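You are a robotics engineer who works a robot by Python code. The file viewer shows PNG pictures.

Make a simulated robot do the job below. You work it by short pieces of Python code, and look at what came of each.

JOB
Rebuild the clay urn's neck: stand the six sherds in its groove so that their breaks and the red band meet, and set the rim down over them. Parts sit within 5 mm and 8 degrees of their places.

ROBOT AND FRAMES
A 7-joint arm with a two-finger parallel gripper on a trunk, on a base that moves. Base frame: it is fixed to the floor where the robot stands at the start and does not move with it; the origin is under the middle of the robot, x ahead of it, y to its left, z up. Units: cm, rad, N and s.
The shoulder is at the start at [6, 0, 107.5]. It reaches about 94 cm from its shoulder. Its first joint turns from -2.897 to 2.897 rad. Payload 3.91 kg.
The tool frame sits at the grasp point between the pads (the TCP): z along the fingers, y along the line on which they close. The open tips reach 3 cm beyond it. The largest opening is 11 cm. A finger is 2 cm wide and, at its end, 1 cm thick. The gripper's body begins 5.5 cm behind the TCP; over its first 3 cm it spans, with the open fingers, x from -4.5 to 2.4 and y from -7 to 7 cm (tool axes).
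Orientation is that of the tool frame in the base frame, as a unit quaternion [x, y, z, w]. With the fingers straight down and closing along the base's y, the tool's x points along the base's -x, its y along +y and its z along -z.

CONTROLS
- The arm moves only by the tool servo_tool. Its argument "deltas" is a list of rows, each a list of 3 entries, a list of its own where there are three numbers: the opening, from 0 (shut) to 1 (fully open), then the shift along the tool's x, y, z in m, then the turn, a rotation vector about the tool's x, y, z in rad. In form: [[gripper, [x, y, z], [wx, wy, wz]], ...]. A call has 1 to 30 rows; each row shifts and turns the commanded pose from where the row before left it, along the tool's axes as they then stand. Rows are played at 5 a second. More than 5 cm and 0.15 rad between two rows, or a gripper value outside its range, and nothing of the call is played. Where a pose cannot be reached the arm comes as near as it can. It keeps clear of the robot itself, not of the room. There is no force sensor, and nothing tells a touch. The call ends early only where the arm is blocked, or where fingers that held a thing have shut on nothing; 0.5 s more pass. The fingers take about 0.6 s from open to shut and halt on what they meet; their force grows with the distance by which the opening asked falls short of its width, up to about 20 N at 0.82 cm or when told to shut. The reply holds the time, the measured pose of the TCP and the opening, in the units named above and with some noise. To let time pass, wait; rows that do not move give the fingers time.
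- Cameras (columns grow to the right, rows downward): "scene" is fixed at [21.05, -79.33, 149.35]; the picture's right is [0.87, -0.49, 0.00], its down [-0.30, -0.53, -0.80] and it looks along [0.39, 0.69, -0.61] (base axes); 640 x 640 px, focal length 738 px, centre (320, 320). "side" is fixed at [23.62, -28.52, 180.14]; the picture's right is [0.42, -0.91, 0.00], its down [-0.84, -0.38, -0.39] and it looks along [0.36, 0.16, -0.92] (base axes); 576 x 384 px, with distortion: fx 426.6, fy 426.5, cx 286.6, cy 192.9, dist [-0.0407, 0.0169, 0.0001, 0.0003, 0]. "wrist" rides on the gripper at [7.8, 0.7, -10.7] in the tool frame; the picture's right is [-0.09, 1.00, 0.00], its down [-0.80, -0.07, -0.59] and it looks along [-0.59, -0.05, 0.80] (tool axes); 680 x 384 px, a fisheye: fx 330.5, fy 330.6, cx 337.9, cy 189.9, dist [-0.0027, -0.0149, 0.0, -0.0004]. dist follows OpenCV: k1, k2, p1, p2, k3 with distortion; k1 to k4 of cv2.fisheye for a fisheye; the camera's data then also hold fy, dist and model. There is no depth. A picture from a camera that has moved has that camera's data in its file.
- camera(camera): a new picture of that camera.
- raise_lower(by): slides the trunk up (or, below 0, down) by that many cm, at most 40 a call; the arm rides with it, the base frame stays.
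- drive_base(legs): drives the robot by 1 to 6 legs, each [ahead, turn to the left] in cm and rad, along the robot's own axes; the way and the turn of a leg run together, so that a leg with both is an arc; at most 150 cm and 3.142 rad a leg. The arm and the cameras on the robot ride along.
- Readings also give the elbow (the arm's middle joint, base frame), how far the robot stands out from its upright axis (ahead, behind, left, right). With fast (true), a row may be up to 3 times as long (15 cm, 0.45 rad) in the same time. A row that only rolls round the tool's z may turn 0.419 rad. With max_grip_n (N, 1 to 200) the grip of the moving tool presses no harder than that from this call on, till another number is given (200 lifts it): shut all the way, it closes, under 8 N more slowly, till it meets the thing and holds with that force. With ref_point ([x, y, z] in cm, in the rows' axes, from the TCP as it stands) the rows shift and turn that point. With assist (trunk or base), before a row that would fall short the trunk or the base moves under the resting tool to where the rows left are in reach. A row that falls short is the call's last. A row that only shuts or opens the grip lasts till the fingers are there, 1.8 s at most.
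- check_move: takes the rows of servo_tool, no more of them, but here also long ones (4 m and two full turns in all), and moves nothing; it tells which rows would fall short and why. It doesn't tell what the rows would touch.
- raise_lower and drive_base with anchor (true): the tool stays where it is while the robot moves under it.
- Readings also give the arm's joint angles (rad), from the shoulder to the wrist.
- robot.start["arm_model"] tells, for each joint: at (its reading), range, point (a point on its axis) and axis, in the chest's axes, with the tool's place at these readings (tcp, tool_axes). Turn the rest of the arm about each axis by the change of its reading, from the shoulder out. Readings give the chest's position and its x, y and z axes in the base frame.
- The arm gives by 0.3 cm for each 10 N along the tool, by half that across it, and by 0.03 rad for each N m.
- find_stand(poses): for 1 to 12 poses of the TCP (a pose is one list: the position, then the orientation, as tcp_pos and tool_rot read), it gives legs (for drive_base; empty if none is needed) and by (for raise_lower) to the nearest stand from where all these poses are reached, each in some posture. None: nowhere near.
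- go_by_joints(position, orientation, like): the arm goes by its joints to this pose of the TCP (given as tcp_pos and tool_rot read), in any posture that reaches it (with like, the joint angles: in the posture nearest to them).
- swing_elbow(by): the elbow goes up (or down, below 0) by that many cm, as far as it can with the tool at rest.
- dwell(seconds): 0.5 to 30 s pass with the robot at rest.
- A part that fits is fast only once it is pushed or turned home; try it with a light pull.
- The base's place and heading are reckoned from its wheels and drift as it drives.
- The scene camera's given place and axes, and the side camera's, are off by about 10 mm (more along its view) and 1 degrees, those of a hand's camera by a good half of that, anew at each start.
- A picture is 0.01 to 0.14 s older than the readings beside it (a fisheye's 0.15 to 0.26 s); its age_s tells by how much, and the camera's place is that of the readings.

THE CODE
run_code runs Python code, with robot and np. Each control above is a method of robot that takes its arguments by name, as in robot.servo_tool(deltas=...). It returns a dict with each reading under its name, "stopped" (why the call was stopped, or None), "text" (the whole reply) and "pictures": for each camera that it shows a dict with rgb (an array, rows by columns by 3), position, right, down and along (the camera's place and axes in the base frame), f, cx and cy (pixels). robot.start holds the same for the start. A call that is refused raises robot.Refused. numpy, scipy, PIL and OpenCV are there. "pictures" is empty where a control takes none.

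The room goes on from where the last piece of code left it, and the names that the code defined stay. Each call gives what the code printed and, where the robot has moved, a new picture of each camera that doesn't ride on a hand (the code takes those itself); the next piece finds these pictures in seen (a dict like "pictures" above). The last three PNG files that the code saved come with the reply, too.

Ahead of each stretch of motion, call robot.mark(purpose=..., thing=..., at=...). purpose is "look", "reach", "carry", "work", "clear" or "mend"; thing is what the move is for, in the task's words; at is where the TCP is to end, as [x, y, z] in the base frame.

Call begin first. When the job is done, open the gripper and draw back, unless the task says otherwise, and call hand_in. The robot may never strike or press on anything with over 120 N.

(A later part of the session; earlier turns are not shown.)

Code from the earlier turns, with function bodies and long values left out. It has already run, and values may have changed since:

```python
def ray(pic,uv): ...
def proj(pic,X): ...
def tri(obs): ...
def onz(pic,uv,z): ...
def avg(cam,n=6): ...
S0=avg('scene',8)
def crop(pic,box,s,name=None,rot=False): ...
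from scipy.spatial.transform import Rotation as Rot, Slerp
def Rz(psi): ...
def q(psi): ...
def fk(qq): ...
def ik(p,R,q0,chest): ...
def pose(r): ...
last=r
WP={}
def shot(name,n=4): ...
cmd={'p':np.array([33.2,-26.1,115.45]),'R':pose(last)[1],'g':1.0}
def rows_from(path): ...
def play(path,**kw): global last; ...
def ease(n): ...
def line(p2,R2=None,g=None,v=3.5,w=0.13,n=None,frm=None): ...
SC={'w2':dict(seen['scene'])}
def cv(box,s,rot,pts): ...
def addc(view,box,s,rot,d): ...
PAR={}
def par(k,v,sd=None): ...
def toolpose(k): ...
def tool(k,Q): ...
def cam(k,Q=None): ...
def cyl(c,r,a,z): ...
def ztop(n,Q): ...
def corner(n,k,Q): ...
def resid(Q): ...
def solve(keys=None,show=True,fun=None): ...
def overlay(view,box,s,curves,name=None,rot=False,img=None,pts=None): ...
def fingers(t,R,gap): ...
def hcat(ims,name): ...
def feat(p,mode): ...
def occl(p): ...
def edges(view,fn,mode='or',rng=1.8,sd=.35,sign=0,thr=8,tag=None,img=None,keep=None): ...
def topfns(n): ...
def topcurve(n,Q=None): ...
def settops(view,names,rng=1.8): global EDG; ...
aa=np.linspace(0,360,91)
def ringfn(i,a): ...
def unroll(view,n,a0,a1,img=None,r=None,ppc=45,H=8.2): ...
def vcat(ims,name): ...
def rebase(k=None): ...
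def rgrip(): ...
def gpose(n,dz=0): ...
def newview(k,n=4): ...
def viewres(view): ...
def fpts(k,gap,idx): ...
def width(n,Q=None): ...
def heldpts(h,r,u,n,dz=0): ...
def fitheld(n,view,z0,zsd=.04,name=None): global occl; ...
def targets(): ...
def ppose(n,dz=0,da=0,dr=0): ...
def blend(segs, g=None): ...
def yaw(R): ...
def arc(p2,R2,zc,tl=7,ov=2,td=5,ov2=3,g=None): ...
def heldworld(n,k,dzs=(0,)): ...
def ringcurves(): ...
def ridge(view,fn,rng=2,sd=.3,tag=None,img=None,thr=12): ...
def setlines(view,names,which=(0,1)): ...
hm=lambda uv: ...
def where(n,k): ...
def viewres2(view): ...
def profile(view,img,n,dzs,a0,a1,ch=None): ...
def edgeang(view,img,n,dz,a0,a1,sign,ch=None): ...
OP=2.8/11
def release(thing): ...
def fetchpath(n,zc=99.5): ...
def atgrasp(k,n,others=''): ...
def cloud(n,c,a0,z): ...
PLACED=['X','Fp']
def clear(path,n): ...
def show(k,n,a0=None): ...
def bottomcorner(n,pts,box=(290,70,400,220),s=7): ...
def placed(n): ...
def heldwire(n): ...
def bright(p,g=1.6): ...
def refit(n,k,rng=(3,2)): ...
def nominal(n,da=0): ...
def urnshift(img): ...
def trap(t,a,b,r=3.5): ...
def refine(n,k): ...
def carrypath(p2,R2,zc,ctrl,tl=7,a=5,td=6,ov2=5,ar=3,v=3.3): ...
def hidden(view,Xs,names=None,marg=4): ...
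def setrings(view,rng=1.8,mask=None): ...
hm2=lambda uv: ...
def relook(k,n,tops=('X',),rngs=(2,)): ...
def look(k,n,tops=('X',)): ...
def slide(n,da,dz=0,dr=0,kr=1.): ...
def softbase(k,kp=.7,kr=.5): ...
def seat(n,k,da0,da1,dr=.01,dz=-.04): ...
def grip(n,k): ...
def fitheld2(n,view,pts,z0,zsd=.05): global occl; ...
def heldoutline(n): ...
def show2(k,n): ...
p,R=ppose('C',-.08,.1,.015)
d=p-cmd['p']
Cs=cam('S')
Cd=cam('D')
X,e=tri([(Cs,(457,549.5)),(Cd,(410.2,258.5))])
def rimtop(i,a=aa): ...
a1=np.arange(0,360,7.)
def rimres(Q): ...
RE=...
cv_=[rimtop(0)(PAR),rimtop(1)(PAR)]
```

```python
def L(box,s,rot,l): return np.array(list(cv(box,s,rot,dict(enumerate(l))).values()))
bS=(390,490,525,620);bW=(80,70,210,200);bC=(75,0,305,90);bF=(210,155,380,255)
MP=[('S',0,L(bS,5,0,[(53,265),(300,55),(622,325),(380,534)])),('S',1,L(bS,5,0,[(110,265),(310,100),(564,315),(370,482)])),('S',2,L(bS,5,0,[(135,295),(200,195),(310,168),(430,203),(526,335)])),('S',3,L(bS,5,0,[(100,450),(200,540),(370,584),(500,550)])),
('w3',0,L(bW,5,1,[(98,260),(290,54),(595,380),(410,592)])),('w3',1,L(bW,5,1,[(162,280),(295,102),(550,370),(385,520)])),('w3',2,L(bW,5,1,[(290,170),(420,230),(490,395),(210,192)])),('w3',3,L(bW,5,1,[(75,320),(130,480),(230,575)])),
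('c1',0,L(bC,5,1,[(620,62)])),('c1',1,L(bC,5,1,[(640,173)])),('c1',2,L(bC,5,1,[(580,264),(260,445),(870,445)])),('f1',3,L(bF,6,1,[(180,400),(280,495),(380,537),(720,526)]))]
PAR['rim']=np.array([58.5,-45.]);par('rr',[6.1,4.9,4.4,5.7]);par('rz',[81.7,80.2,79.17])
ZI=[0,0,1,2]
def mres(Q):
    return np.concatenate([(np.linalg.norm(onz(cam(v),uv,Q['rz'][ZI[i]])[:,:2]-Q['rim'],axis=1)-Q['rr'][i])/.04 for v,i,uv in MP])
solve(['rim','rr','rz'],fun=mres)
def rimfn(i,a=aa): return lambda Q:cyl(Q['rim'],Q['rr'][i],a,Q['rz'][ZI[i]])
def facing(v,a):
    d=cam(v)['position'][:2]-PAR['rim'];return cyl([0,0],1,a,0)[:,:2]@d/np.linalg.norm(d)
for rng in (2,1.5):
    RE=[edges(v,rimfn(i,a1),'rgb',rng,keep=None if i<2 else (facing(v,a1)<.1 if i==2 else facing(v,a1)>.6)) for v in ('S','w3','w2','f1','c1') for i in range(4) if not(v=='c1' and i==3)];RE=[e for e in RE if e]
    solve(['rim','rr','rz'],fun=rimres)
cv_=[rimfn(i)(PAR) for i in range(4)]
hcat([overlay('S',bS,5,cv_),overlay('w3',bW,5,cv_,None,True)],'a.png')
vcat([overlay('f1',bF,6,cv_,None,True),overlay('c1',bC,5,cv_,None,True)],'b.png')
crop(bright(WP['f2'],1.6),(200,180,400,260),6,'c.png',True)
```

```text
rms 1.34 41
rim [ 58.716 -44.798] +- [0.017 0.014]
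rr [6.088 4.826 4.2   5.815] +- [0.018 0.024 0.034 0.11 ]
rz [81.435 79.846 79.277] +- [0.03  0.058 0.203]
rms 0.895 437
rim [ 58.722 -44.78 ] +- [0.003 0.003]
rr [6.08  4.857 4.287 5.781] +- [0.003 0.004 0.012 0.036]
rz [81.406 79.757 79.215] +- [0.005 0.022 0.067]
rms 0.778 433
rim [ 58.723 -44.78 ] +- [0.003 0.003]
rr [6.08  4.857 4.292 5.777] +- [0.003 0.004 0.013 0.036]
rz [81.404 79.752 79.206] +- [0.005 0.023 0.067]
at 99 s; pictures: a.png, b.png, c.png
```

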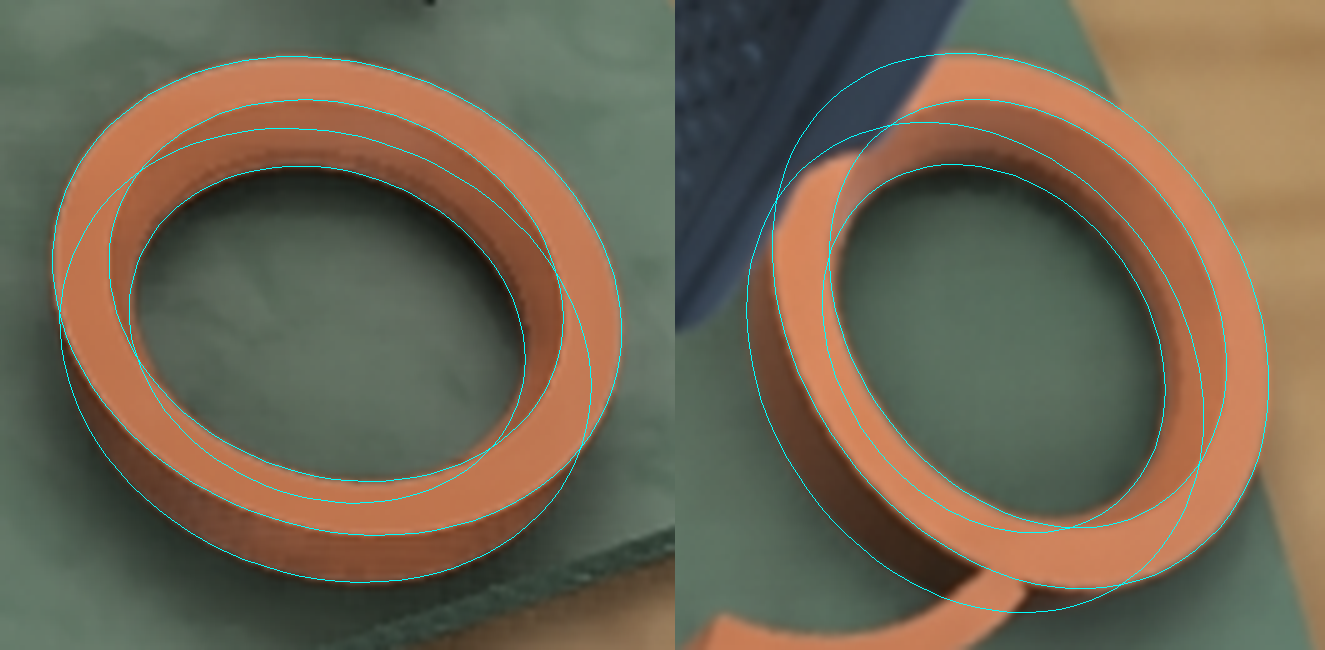

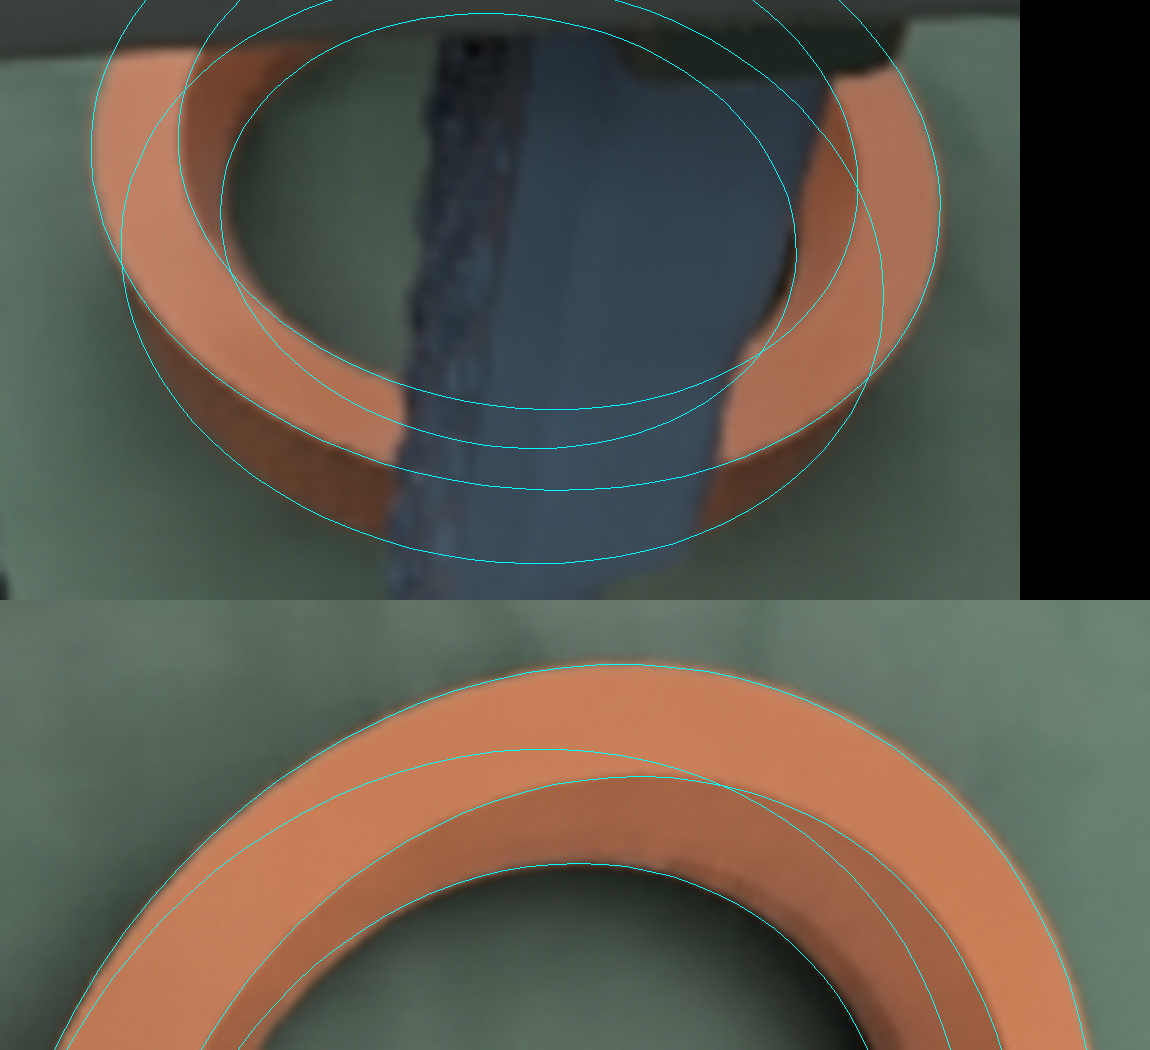

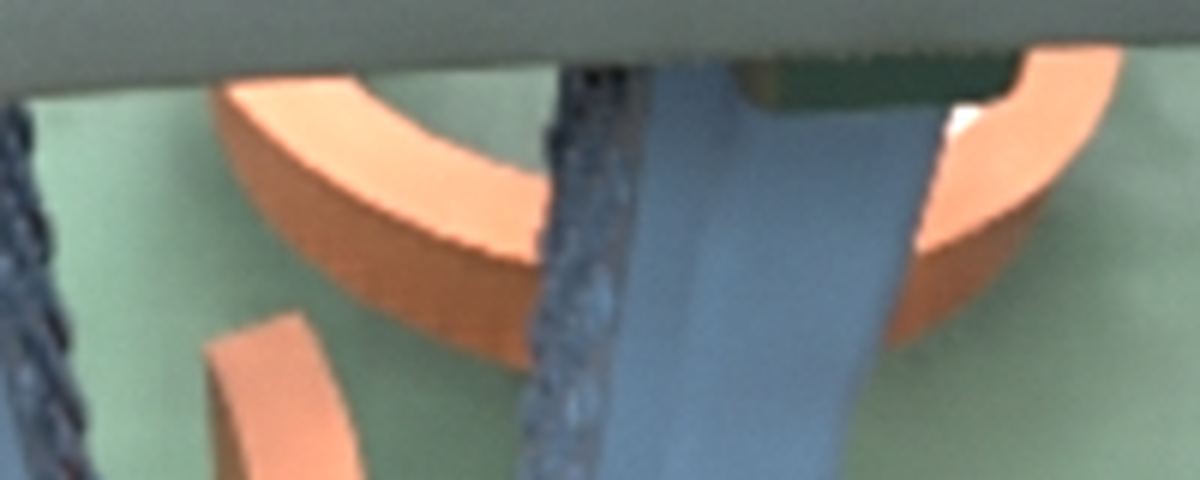

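```python
nominal('C',.8);PLACED.append('Cp')
AL=175;TL=np.radians(7.8)
rh=cyl([0,0],1,AL,0);th=cyl([0,0],1,AL-90,0);zt_=-np.cos(TL)*np.array([0,0,1.])-np.sin(TL)*rh
RG=np.stack([th,np.cross(zt_,th),zt_],1)
def rimgrasp(ztip):
    ro=5.78+(ztip-79.2)*np.tan(TL);ri=np.sqrt(4.25**2-1)+(ztip-80.1)*np.tan(TL)
    return cyl(PAR['rim'],(ro+ri)/2,AL,ztip)-3*zt_
p2=rimgrasp(80.1);print(p2,yaw(RG))
p=cmd['p'];dxy=np.r_[(p2-p)[:2],0];m=int(np.ceil(np.pi/2*np.linalg.norm(dxy)/4.3));a=4;b=a+m
g0=cmd['g'];cmd['g']=OP
path=blend([(0,6,[0,0,100-p[2]],None),(a,b,dxy,Rot.from_matrix(RG@cmd['R'].T).as_rotvec()),(b-10,b+5,[0,0,p2[2]-100],None)],(8,b-4,3.5/11))
print([ x[0].round(1).tolist() for x in path])
ck=robot.check_move(deltas=rows_from(path[:30]))['text'];print(len(path),ck);cmd['g']=g0
assert 'every row is in reach' in ck and len(path)<=30
assert all(x[0][2]>99 for x in path[5:] if x[0][1]>-3)
release('sixth sherd')
robot.mark(purpose='reach',thing='rim',at=[float(x) for x in rimgrasp(79.65)])
play(path);print(last['joint angles'],last['elbow'])
newview('r1',3);SC['r1']=avg('scene',3)
for rng in (5,3,2):
    RE=[e for e in [edges('r1',rimfn(i,a1),'rgb',rng,keep=None if i<2 else facing('r1',a1)<.1) for i in range(3)] if e]
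    solve(['vr1'],fun=lambda Q:np.r_[rimres(Q),Q['vr1']/np.array([.1]*3+[.002]*3)])
t,R=tool('r1',PAR);print('to go, tool frame',R.T@(rimgrasp(79.65)-t))
overlay('r1',(0,0,680,300),2,[rimfn(i)(PAR) for i in range(4)]+fingers(t,R,3.65),'a.png',True)
crop(SC['r1'],(380,460,530,620),6,'b.png')
crop(avg('side',3),(195,90,280,175),10,'c.png')
```

```text
[ 53.31919227 -44.3074846   83.07224352] 85.0
[[74.3, 7.3, 94.1], [74.3, 7.3, 95.3], [74.3, 7.3, 96.8], [74.3, 7.3, 98.4], [74.2, 7.0, 99.6], [73.9, 6.2, 100.0], [73.3, 4.8, 100.0], [72.5, 2.8, 100.0], [71.5, 0.4, 100.0], [70.4, -2.4, 100.0], [69.1, -5.6, 100.0], [67.7, -9.1, 100.0], [66.2, -12.8, 100.0], [64.6, -16.6, 100.0], [63.0, -20.4, 100.0], [61.5, -24.2, 99.8], [60.0, -27.9, 99.3], [58.6, -31.4, 98.4], [57.3, -34.6, 97.2], [56.1, -37.4, 95.8], [55.1, -39.8, 94.2], [54.4, -41.8, 92.4], [53.8, -43.2, 90.7], [53.4, -44.0, 88.9], [53.3, -44.3, 87.3], [53.3, -44.3, 85.9], [53.3, -44.3, 84.7], [53.3, -44.3, 83.8], [53.3, -44.3, 83.3], [53.3, -44.3, 83.1]]
30 every row is in reach
t 99.8 tcp [74.16  7.41 93.69] err [-0.16  0.1  -0.  ] rot err deg [-0.14 -0.18  0.13] gap 2.81 stopped None
t 106.1 tcp [ 53.28 -44.38  82.99] err [-0.04 -0.07 -0.08] rot err deg [-0.23 -0.06 -0.05] gap 3.4 stopped None
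[0.572, 0.937, -0.499, 1.63, 0.813, 0.702, 0.141] [43.27, -19.35, 127.32]
r1 cam in tool [  7.988   0.814 -10.912] [[-0.0858, 0.9963, 0.0001], [-0.8021, -0.0689, -0.5932], [-0.5909, -0.051, 0.8051]]
rms 7.279 35
vr1 [-0.124  0.081  0.057 -0.002  0.001  0.   ] +- [0.024 0.021 0.028 0.003 0.002 0.002]
rms 3.719 27
vr1 [-0.164  0.037  0.084  0.002  0.     0.   ] +- [0.028 0.031 0.03  0.003 0.002 0.002]
rms 2.536 23
vr1 [-0.158  0.007  0.07   0.     0.    -0.   ] +- [0.023 0.024 0.025 0.002 0.002 0.002]
to go, tool frame [-0.03487369  0.16409617  0.51971439]
at 106 s; pictures: scene, side, a.png, b.png, c.png
```

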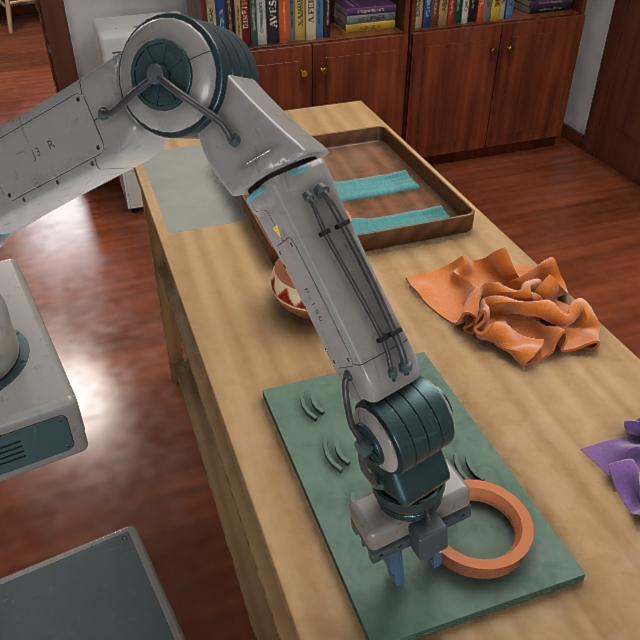

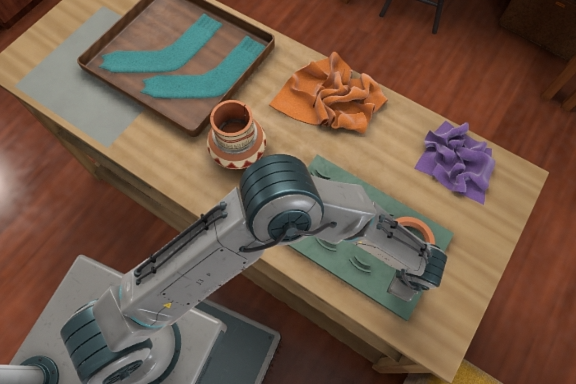

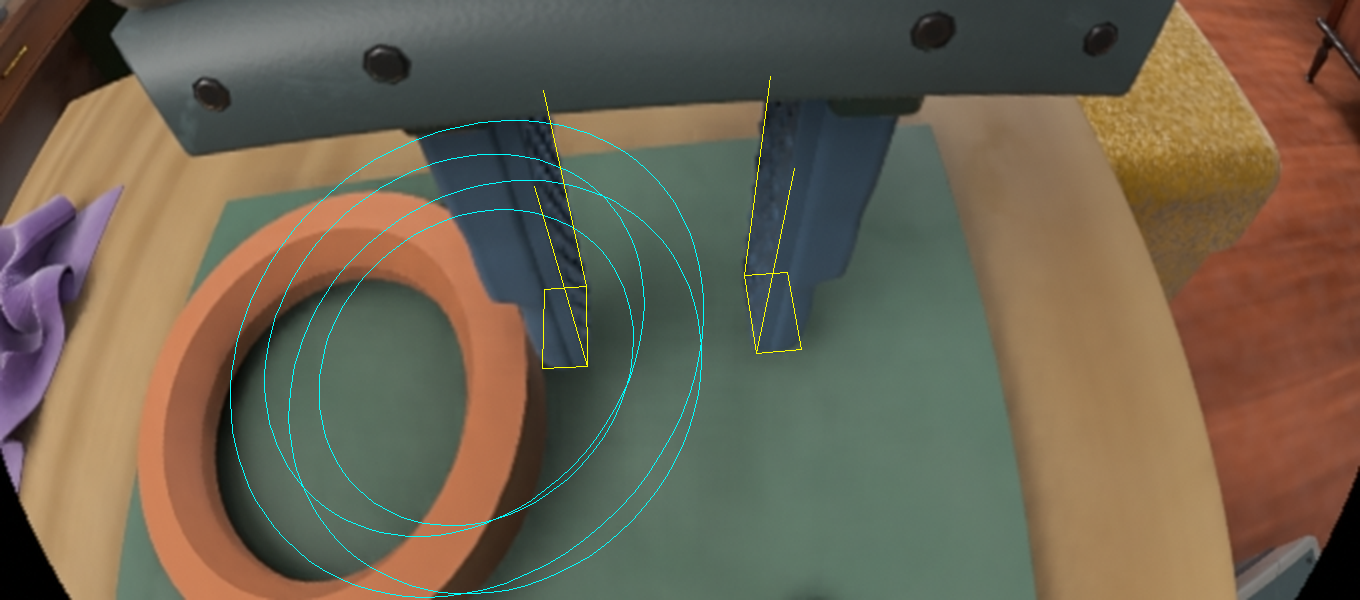

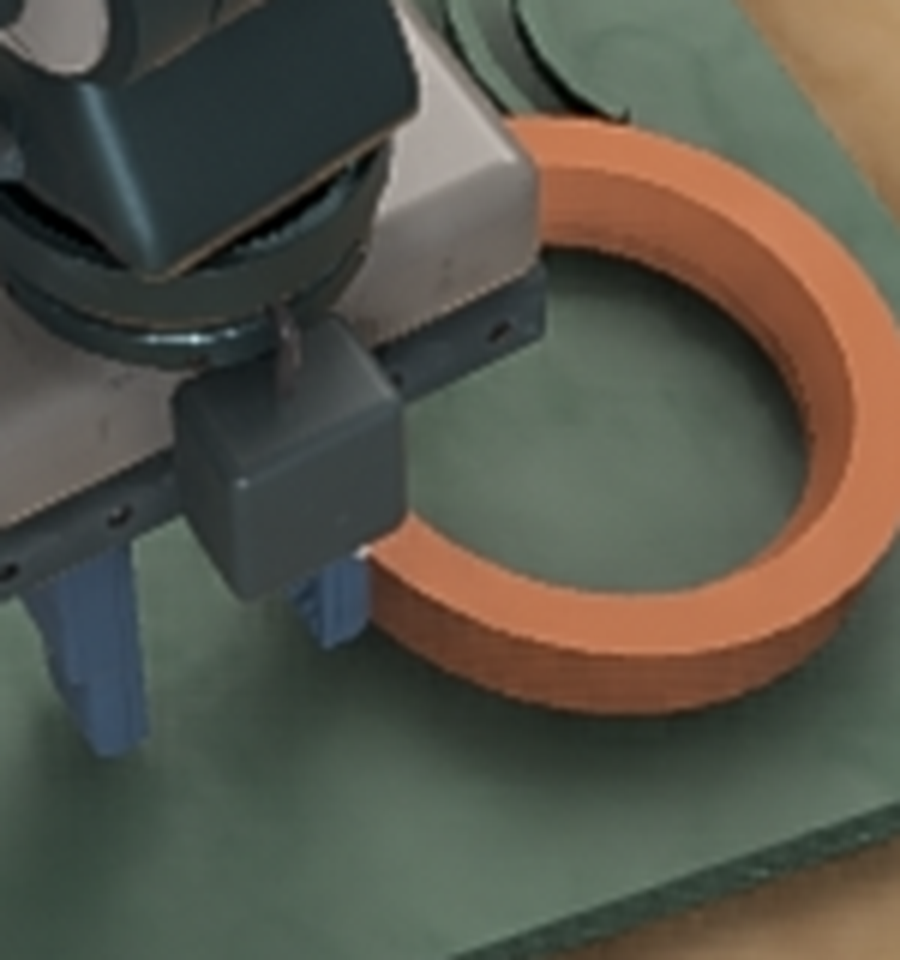

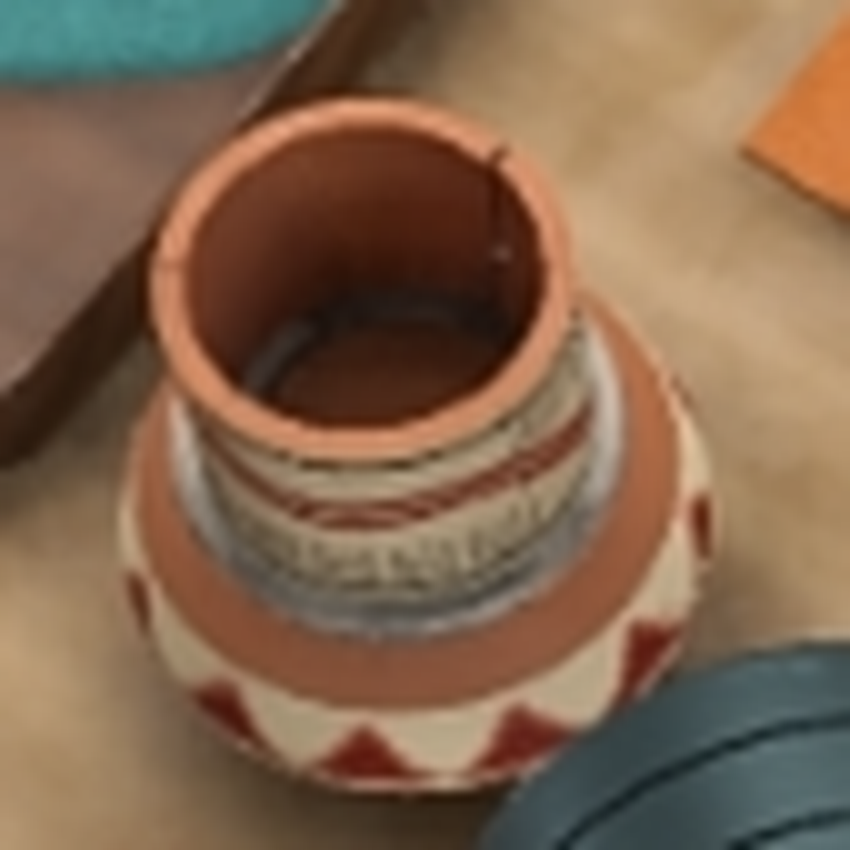

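```python
print(last['text'])
OLD=PAR['rim'].copy();PAR['vr1']=np.zeros(6)
bA=(0,0,680,300);bB=(380,460,530,620)
MP=[('r1',0,L(bA,2,1,[(139,460),(375,191),(527,380),(200,280)])),('r1',1,L(bA,2,1,[(164,440),(365,227),(468,395),(315,581)])),('S',0,L(bB,6,0,[(560,114),(640,656)])),('S',1,L(bB,6,0,[(570,166),(853,410),(640,596)]))]
solve(['rim'],fun=mres)
for rng in (3,2):
    RE=[e for e in [edges(v,rimfn(i,a1),'rgb',rng,keep=None if i<2 else facing(v,a1)<.1,img=im) for v,im in (('r1',None),('S',SC['r1'])) for i in range(3)] if e]
    solve(['rim','vr1'],fun=lambda Q:np.r_[rimres(Q),Q['vr1']/np.array([.1]*3+[.002]*3)])
print('moved',PAR['rim']-OLD)
t,R=tool('r1',PAR)
overlay('r1',(200,0,680,260),3,[rimfn(i)(PAR) for i in range(4)]+fingers(t,R,3.55),'a.png',True)
overlay('S',(375,465,545,600),6,[rimfn(i)(PAR) for i in range(4)]+fingers(t,R,3.55),'b.png',img=SC['r1'])
```

```text
time: 106.1
tcp_pos: [53.28, -44.38, 82.99]
tool_rot: [0.736, 0.674, 0.045, 0.052]
finger_gap: 3.4
joint angles: [0.572, 0.937, -0.499, 1.63, 0.813, 0.702, 0.141]
elbow: [43.27, -19.35, 127.32]
joints allow a turn about the tool's z of: [3.142, -4.538]
trunk travel left (down, up): [-52.0, 9.0]
robot x, y, heading: [10.79, -0.29, -0.002]
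stands out: [47.6, 25.0, 25.8, 48.9]
chest position: [10.63, -0.04, 107.46]
chest axes: [[1.0, 0.0012, -0.0001], [-0.0012, 1.0, 0.0002], [0.0001, -0.0002, 1.0]]
rms 3.928 13
rim [ 62.729 -43.358] +- [0.028 0.025]
rms 1.381 218
rim [ 62.78  -43.345] +- [0.007 0.007]
vr1 [ 0.024  0.126  0.148  0.    -0.     0.   ] +- [0.01  0.022 0.019 0.001 0.001 0.002]
rms 0.987 216
rim [ 62.777 -43.345] +- [0.007 0.007]
vr1 [0.025 0.127 0.155 0.    0.    0.   ] +- [0.01  0.022 0.019 0.001 0.001 0.002]
moved [4.05449238 1.43560824]
at 106 s; pictures: a.png, b.png
```

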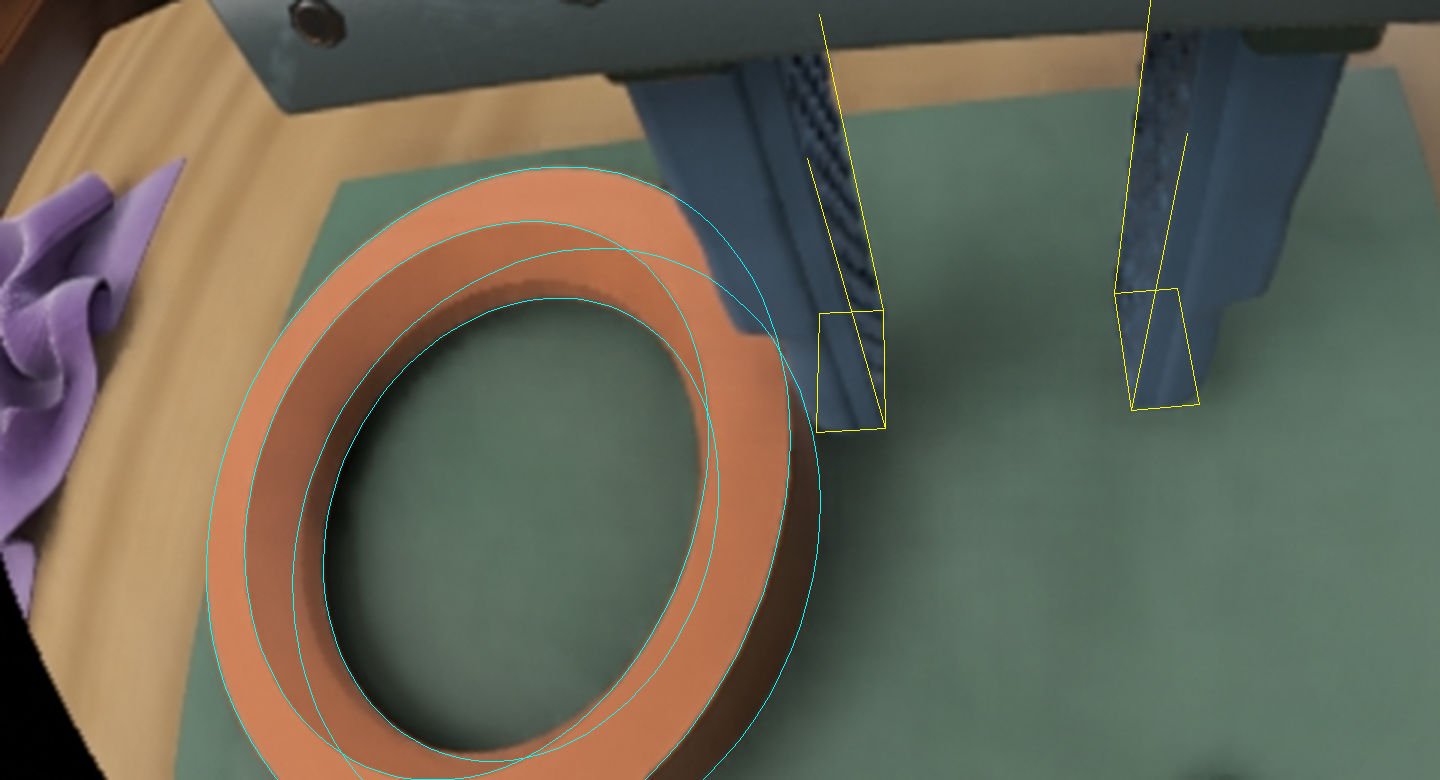

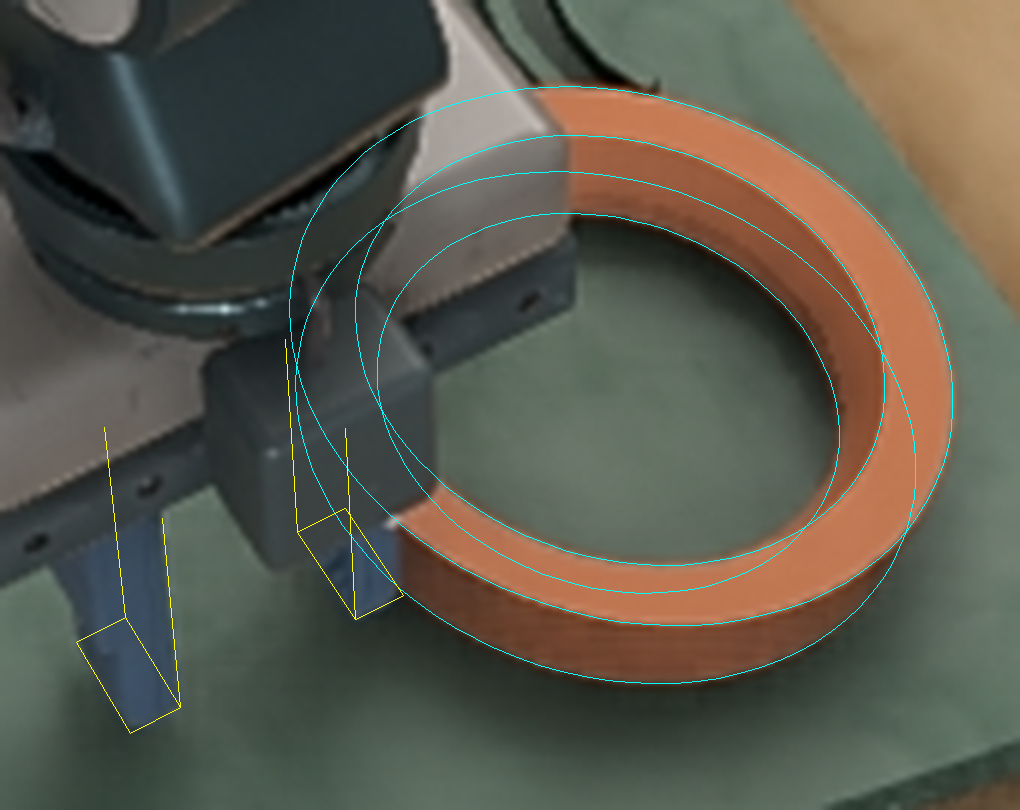

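```python
robot.mark(purpose='mend',thing='rim',at=[float(x) for x in rimgrasp(79.65)])
softbase('r1',.8,.5)
p2=rimgrasp(80.1)-3.0*zt_;d=p2-cmd['p'];up=-3.0*zt_+.4*rh
path=blend([(0,4,up,None),(3,9,d-up,Rot.from_matrix(RG@cmd['R'].T).as_rotvec())],(4,6,5/11))
play(path)
def rimlook(k):
    global RE
    newview(k,3);SC[k]=avg('scene',3)
    for rng in (5,3,2):
        RE=[e for e in [edges(v,rimfn(i,a1),'rgb',rng if v==k else min(rng,3),keep=None if i<2 else facing(v,a1)<.1,img=im) for v,im in ((k,None),('S',SC[k])) for i in range(3)] if e]
        solve(['rim','v'+k],show=rng==2,fun=lambda Q:np.r_[rimres(Q),Q['v'+k]/np.array([.1]*3+[.002]*3)])
    t,R=tool(k,PAR);print('to go, tool frame',R.T@(rimgrasp(79.65)-t))
    overlay(k,(200,0,680,260),2.5,[rimfn(i)(PAR) for i in range(4)]+fingers(t,R,last['finger_gap']+.17),'a.png',True)
rimlook('r2')
```

```text
t 108.2 tcp [ 56.88 -42.78  85.96] err [-0.09  0.06 -0.08] rot err deg [-0.25 -0.22  0.11] gap 4.99 stopped None
r2 cam in tool [  7.81    0.874 -10.845] [[-0.0876, 0.9961, 0.0037], [-0.8004, -0.0682, -0.5955], [-0.593, -0.0552, 0.8033]]
rms 1.024 192
rms 0.962 215
rms 0.594 213
rim [ 62.778 -43.341] +- [0.006 0.007]
vr2 [-0.257 -0.052 -0.11   0.001  0.002 -0.   ] +- [0.01  0.016 0.017 0.001 0.001 0.002]
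to go, tool frame [0.02362318 0.33816322 3.33889268]
at 108 s; pictures: scene, side, a.png
```

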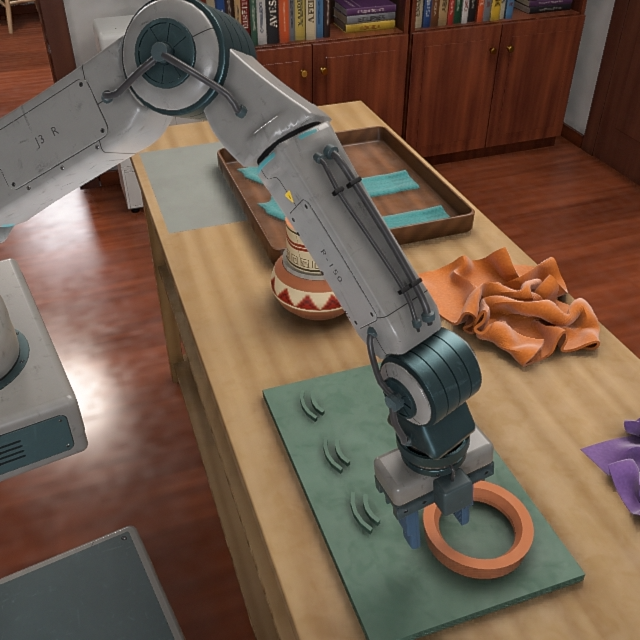

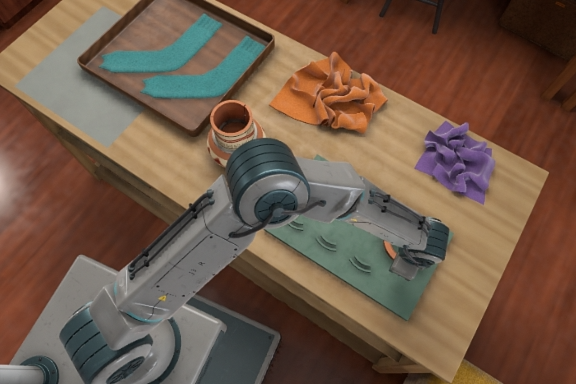

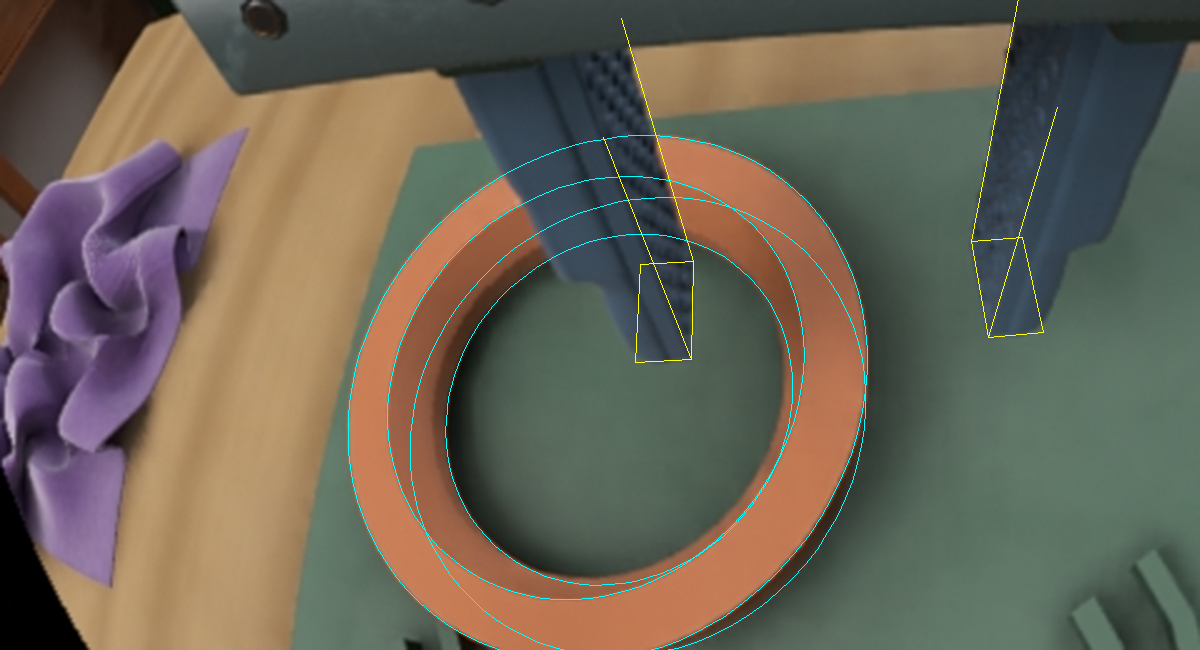

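```python
softbase('r2',.7,.5)
p2=rimgrasp(79.9);d=p2-cmd['p']
play(blend([(0,6,d,Rot.from_matrix(RG@cmd['R'].T).as_rotvec())]))
rimlook('r3')
overlay('S',(375,465,545,600),6,[rimfn(i)(PAR) for i in range(4)]+fingers(*tool('r3',PAR),5.15),'b.png',img=SC['r3'])
```

```text
t 109.8 tcp [ 57.53 -42.92  82.82] err [ 0.13 -0.05 -0.05] rot err deg [0.17 0.   0.14] gap 4.99 stopped None
r3 cam in tool [  7.843   0.8   -10.758] [[-0.0894, 0.9959, 0.0028], [-0.8008, -0.0702, -0.5949], [-0.5923, -0.0555, 0.8038]]
rms 4.059 219
rms 1.831 219
rms 0.979 212
rim [ 62.777 -43.343] +- [0.007 0.007]
vr3 [ 0.036 -0.07   0.181  0.     0.001 -0.   ] +- [0.008 0.014 0.011 0.001 0.001 0.002]
to go, tool frame [ 0.06345864 -0.17932777  0.33983663]
at 110 s; pictures: scene, side, a.png, b.png
```

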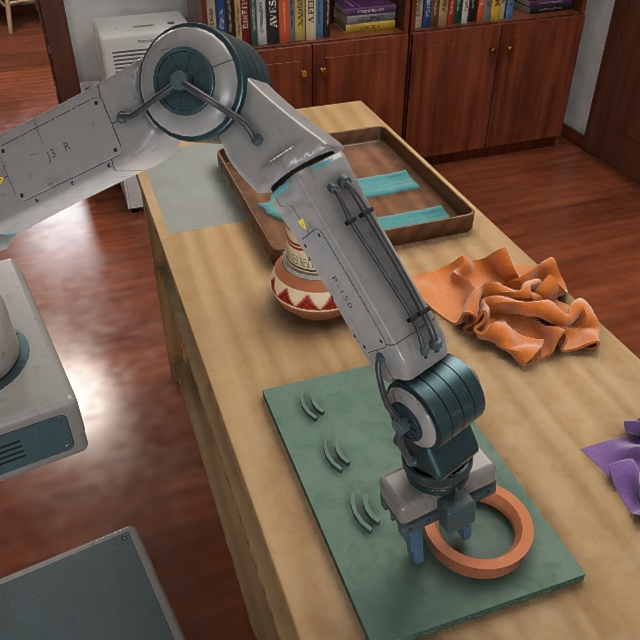

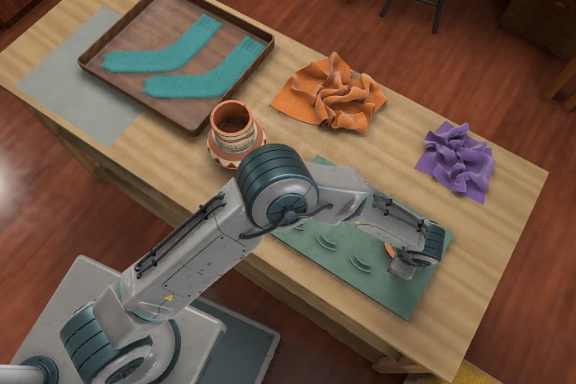

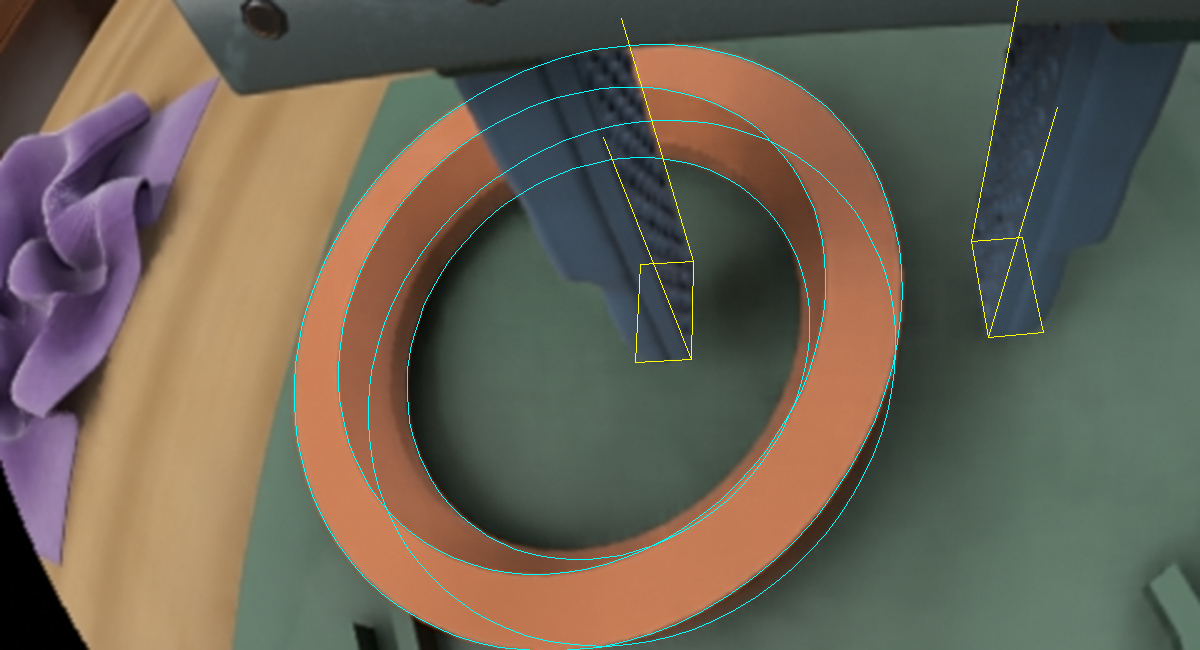

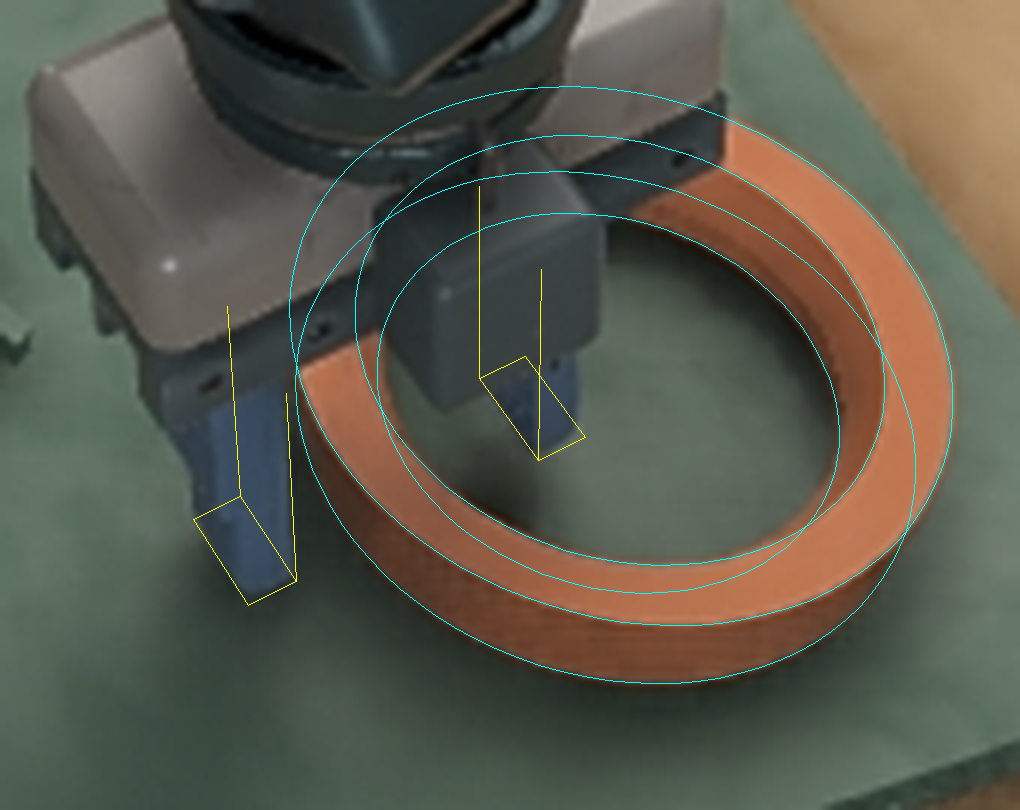

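```python
robot.mark(purpose='reach',thing='rim',at=[float(x) for x in rimgrasp(79.65)])
softbase('r3',.7,.3);p2=rimgrasp(79.65);d=p2-cmd['p']
play([(cmd['p']+d*.3,RG,3.4/11),(p2,RG,2.8/11),(p2,RG,0.)],max_grip_n=20)
newview('r4',3);SC['r4']=avg('scene',3)
t,R=tool('r3',PAR)
RH0=RG.T.copy()
par('hr',np.r_[RG.T@(np.r_[PAR['rim'],PAR['rz'][0]]-p2),0,0])
def hrR(Q): return RH0@Rot.from_rotvec([*Q['hr'][3:5],0]).as_matrix()
def hrfn(i,a=aa): return lambda Q:cyl([0,0],Q['rr'][i],a,Q['rz'][ZI[i]]-Q['rz'][0])@hrR(Q).T+Q['hr'][:3]
def fithr(k,rngs=(6,4,2.5,2),idx=(0,1,2)):
    global HE
    c=cam('T')
    for rng in rngs:
        dcam=hrR(PAR).T@(c['position']-PAR['hr'][:3]);fc=cyl([0,0],1,a1,0)[:,:2]@dcam[:2]/np.linalg.norm(dcam[:2])
        HE=[e for e in [edges('T',hrfn(i,a1),'rgb',rng,keep=[None,fc<.6,fc<-.2][i],img=WP[k]) for i in idx] if e]
        solve(['hr'],show=False,fun=lambda Q:np.concatenate([((proj(c,e[1](Q))-e[2])*e[3]).sum(1)/e[4] for e in HE]))
    print('rim in hand',PAR['hr'][:3].round(3),'tilt deg',np.degrees(PAR['hr'][3:]).round(2))
    overlay('T',(200,0,680,280),2.5,[hrfn(i)(PAR) for i in range(3)],'a.png',True,img=WP[k],pts=np.concatenate([e[2] for e in HE]))
print(PAR['hr']);fithr('r4')
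```

```text
t 110.6 tcp [ 57.52 -42.88  82.94] err [ 0.09 -0.    0.32] rot err deg [ 0.02 -0.15 -0.2 ] gap 1.73 stopped None
r4 cam in tool [  7.758   0.705 -10.65 ] [[-0.0861, 0.9963, -0.0003], [-0.8025, -0.0694, -0.5925], [-0.5904, -0.0508, 0.8054]]
[-0.          5.14758221  1.93441111  0.          0.        ]
rms 2.712 88
rms 0.96 87
rms 0.822 88
rms 0.476 87
rim in hand [-0.024  5.128  1.997] tilt deg [-0.09  0.17]
at 111 s; pictures: scene, side, a.png
```

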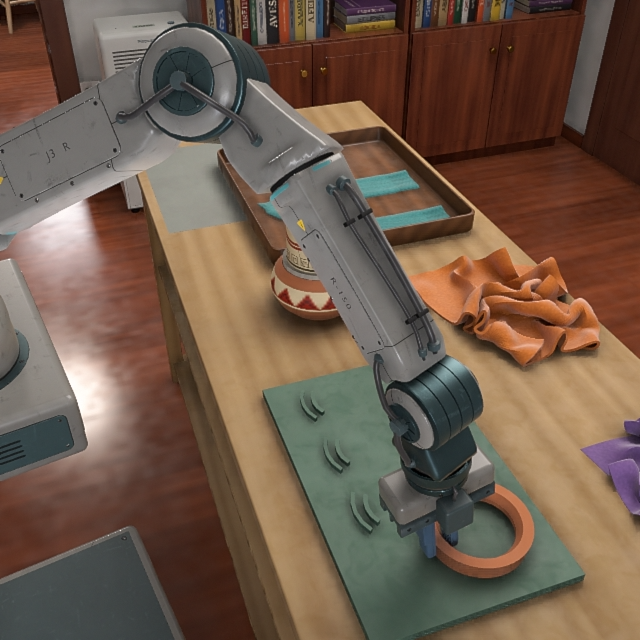

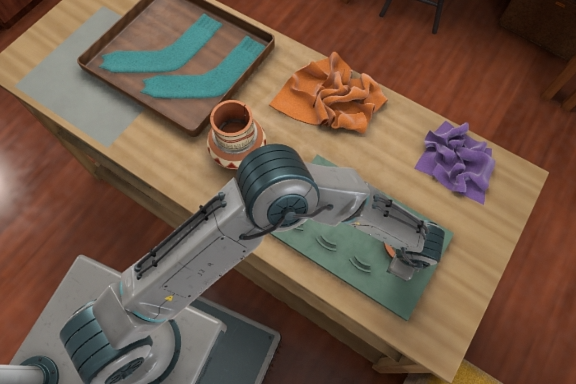

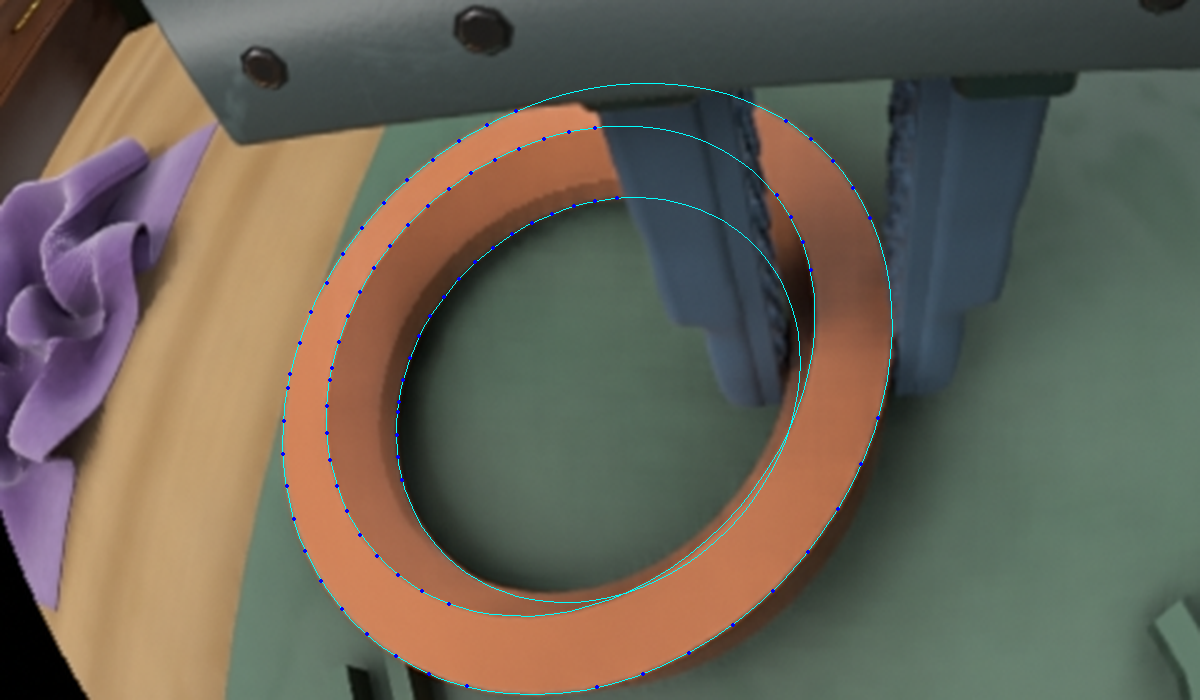

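```python
def rimpose(dz=0,dxy=(0,0)):
    Rr=RG@hrR(PAR);n=Rr[:,2];ax=np.cross(n,[0,0,1.]);R=Rot.from_rotvec(ax/(np.linalg.norm(ax)+1e-12)*np.arccos(n[2])).as_matrix()@RG
    top=np.array([PAR['X'][0]+dxy[0],PAR['X'][1]+dxy[1],PAR['zu'][0]+1.6+dz])
    return top-R@PAR['hr'][:3],R
robot.mark(purpose='carry',thing='rim',at=[float(x) for x in rimpose()[0]])
play(line(cmd['p']+[0,0,3],n=4))
newview('r5',2);fithr('r5')
```

```text
t 111.7 tcp [ 57.49 -42.9   85.66] err [ 0.06 -0.02  0.04] rot err deg [0.18 0.16 0.05] gap 1.71 stopped None
r5 cam in tool [  7.839   0.718 -10.757] [[-0.0902, 0.9959, 0.0013], [-0.8009, -0.0718, -0.5944], [-0.5919, -0.0548, 0.8041]]
rms 7.548 89
rms 2.045 90
rms 1.078 86
rms 0.852 86
rim in hand [0.074 5.145 2.154] tilt deg [-0.13  1.68]
at 112 s; pictures: scene, side, a.png
```

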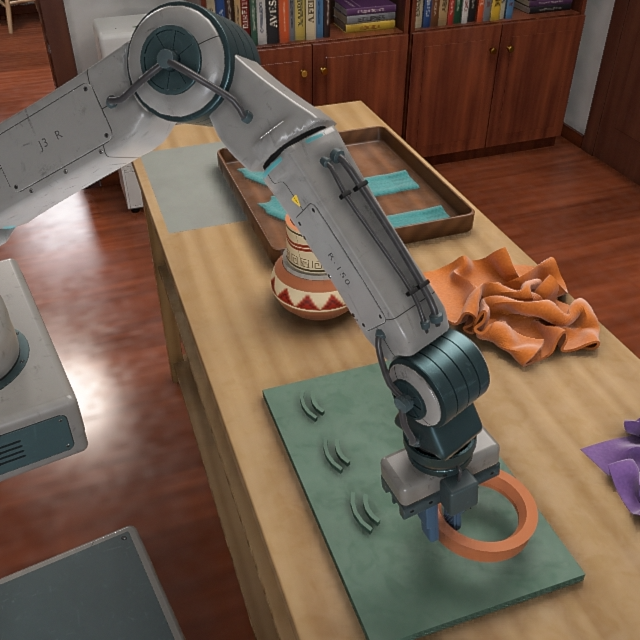

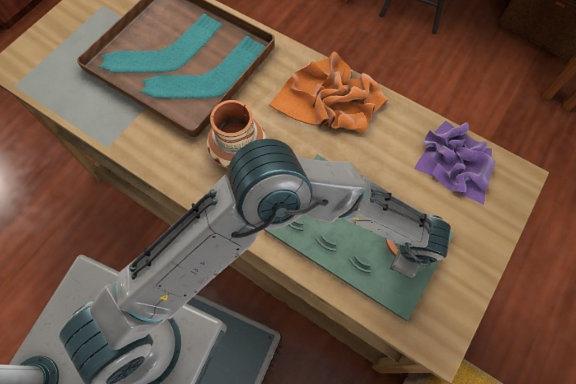

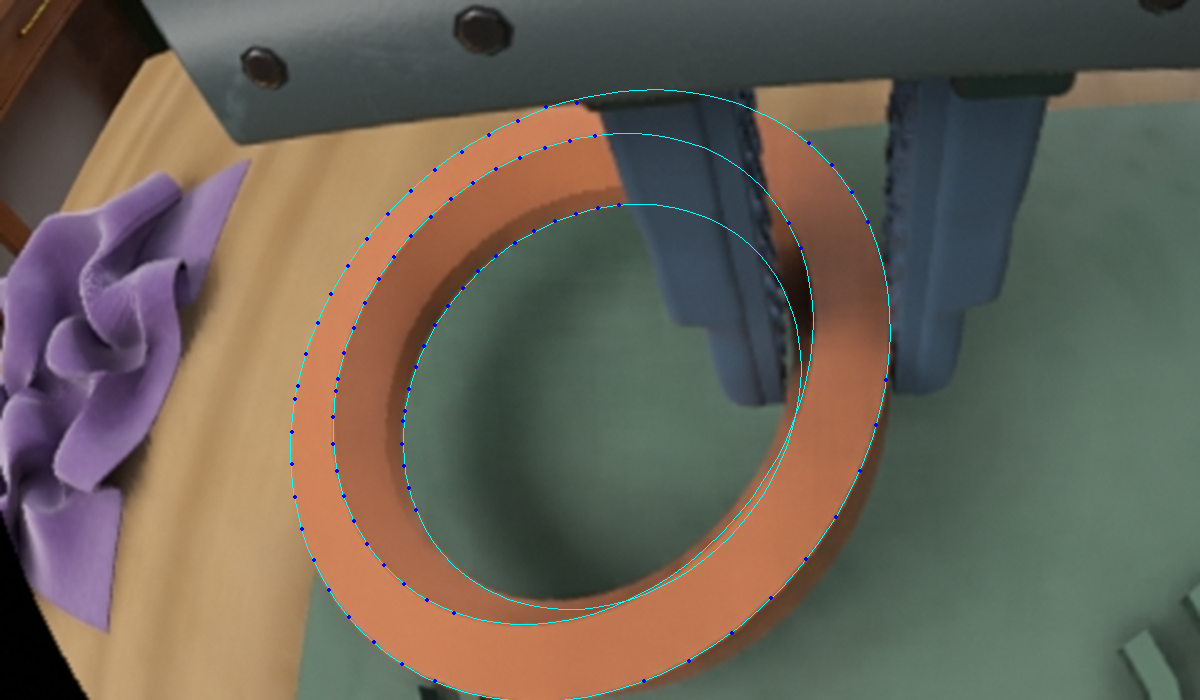

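```python
p2,R2=rimpose(3.0);p=cmd['p'];d=p2-p;print(p2)
path=blend([(0,13,[0,0,d[2]+2],None),(1,25,[d[0],d[1],0],Rot.from_matrix(R2@cmd['R'].T).as_rotvec()),(21,26,[0,0,-2],None)])
ck=robot.check_move(deltas=rows_from(path))['text'];print(ck);assert 'every row is in reach' in ck
play(path)
newview('r6',3);SC['r6']=avg('scene',3);fithr('r6')
def neckfn(i,a=aa,dz=0): return lambda Q:cyl(Q['X'],Q['R'][i],a,Q['zu'][0]-dz)
def rimworld(k):
    t,R=tool(k,PAR);return [(hrfn(i)(PAR)@R.T+t,(255,0,255)) for i in range(4)]
overlay('r6',(250,0,600,260),3.5,[neckfn(0)(PAR),neckfn(1)(PAR)]+[(ringfn(i,aa)(PAR),(255,255,0)) for i in (0,1,3)]+rimworld('r6')[:3],'a.png',True)
overlay('S',(265,160,375,290),8,[neckfn(0)(PAR),neckfn(1)(PAR)]+rimworld('r6'),'b.png',img=SC['r6'])
crop(WP['r6'],(250,0,600,260),3.5,'c.png',True)
```

```text
[64.51329154  6.51087038 99.61038316]
every row is in reach
t 117.4 tcp [64.53  6.49 99.68] err [ 0.02 -0.02  0.07] rot err deg [-0.01  0.06 -0.19] gap 1.71 stopped None
r6 cam in tool [  7.898   0.743 -10.868] [[-0.0867, 0.9962, -0.0019], [-0.801, -0.0709, -0.5943], [-0.5923, -0.0501, 0.8042]]
rms 3.149 88
rms 2.484 88
rms 1.435 87
rms 0.939 84
rim in hand [0.082 5.149 2.188] tilt deg [-0.19  2.03]
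at 117 s; pictures: scene, side, a.png, b.png, c.png
```

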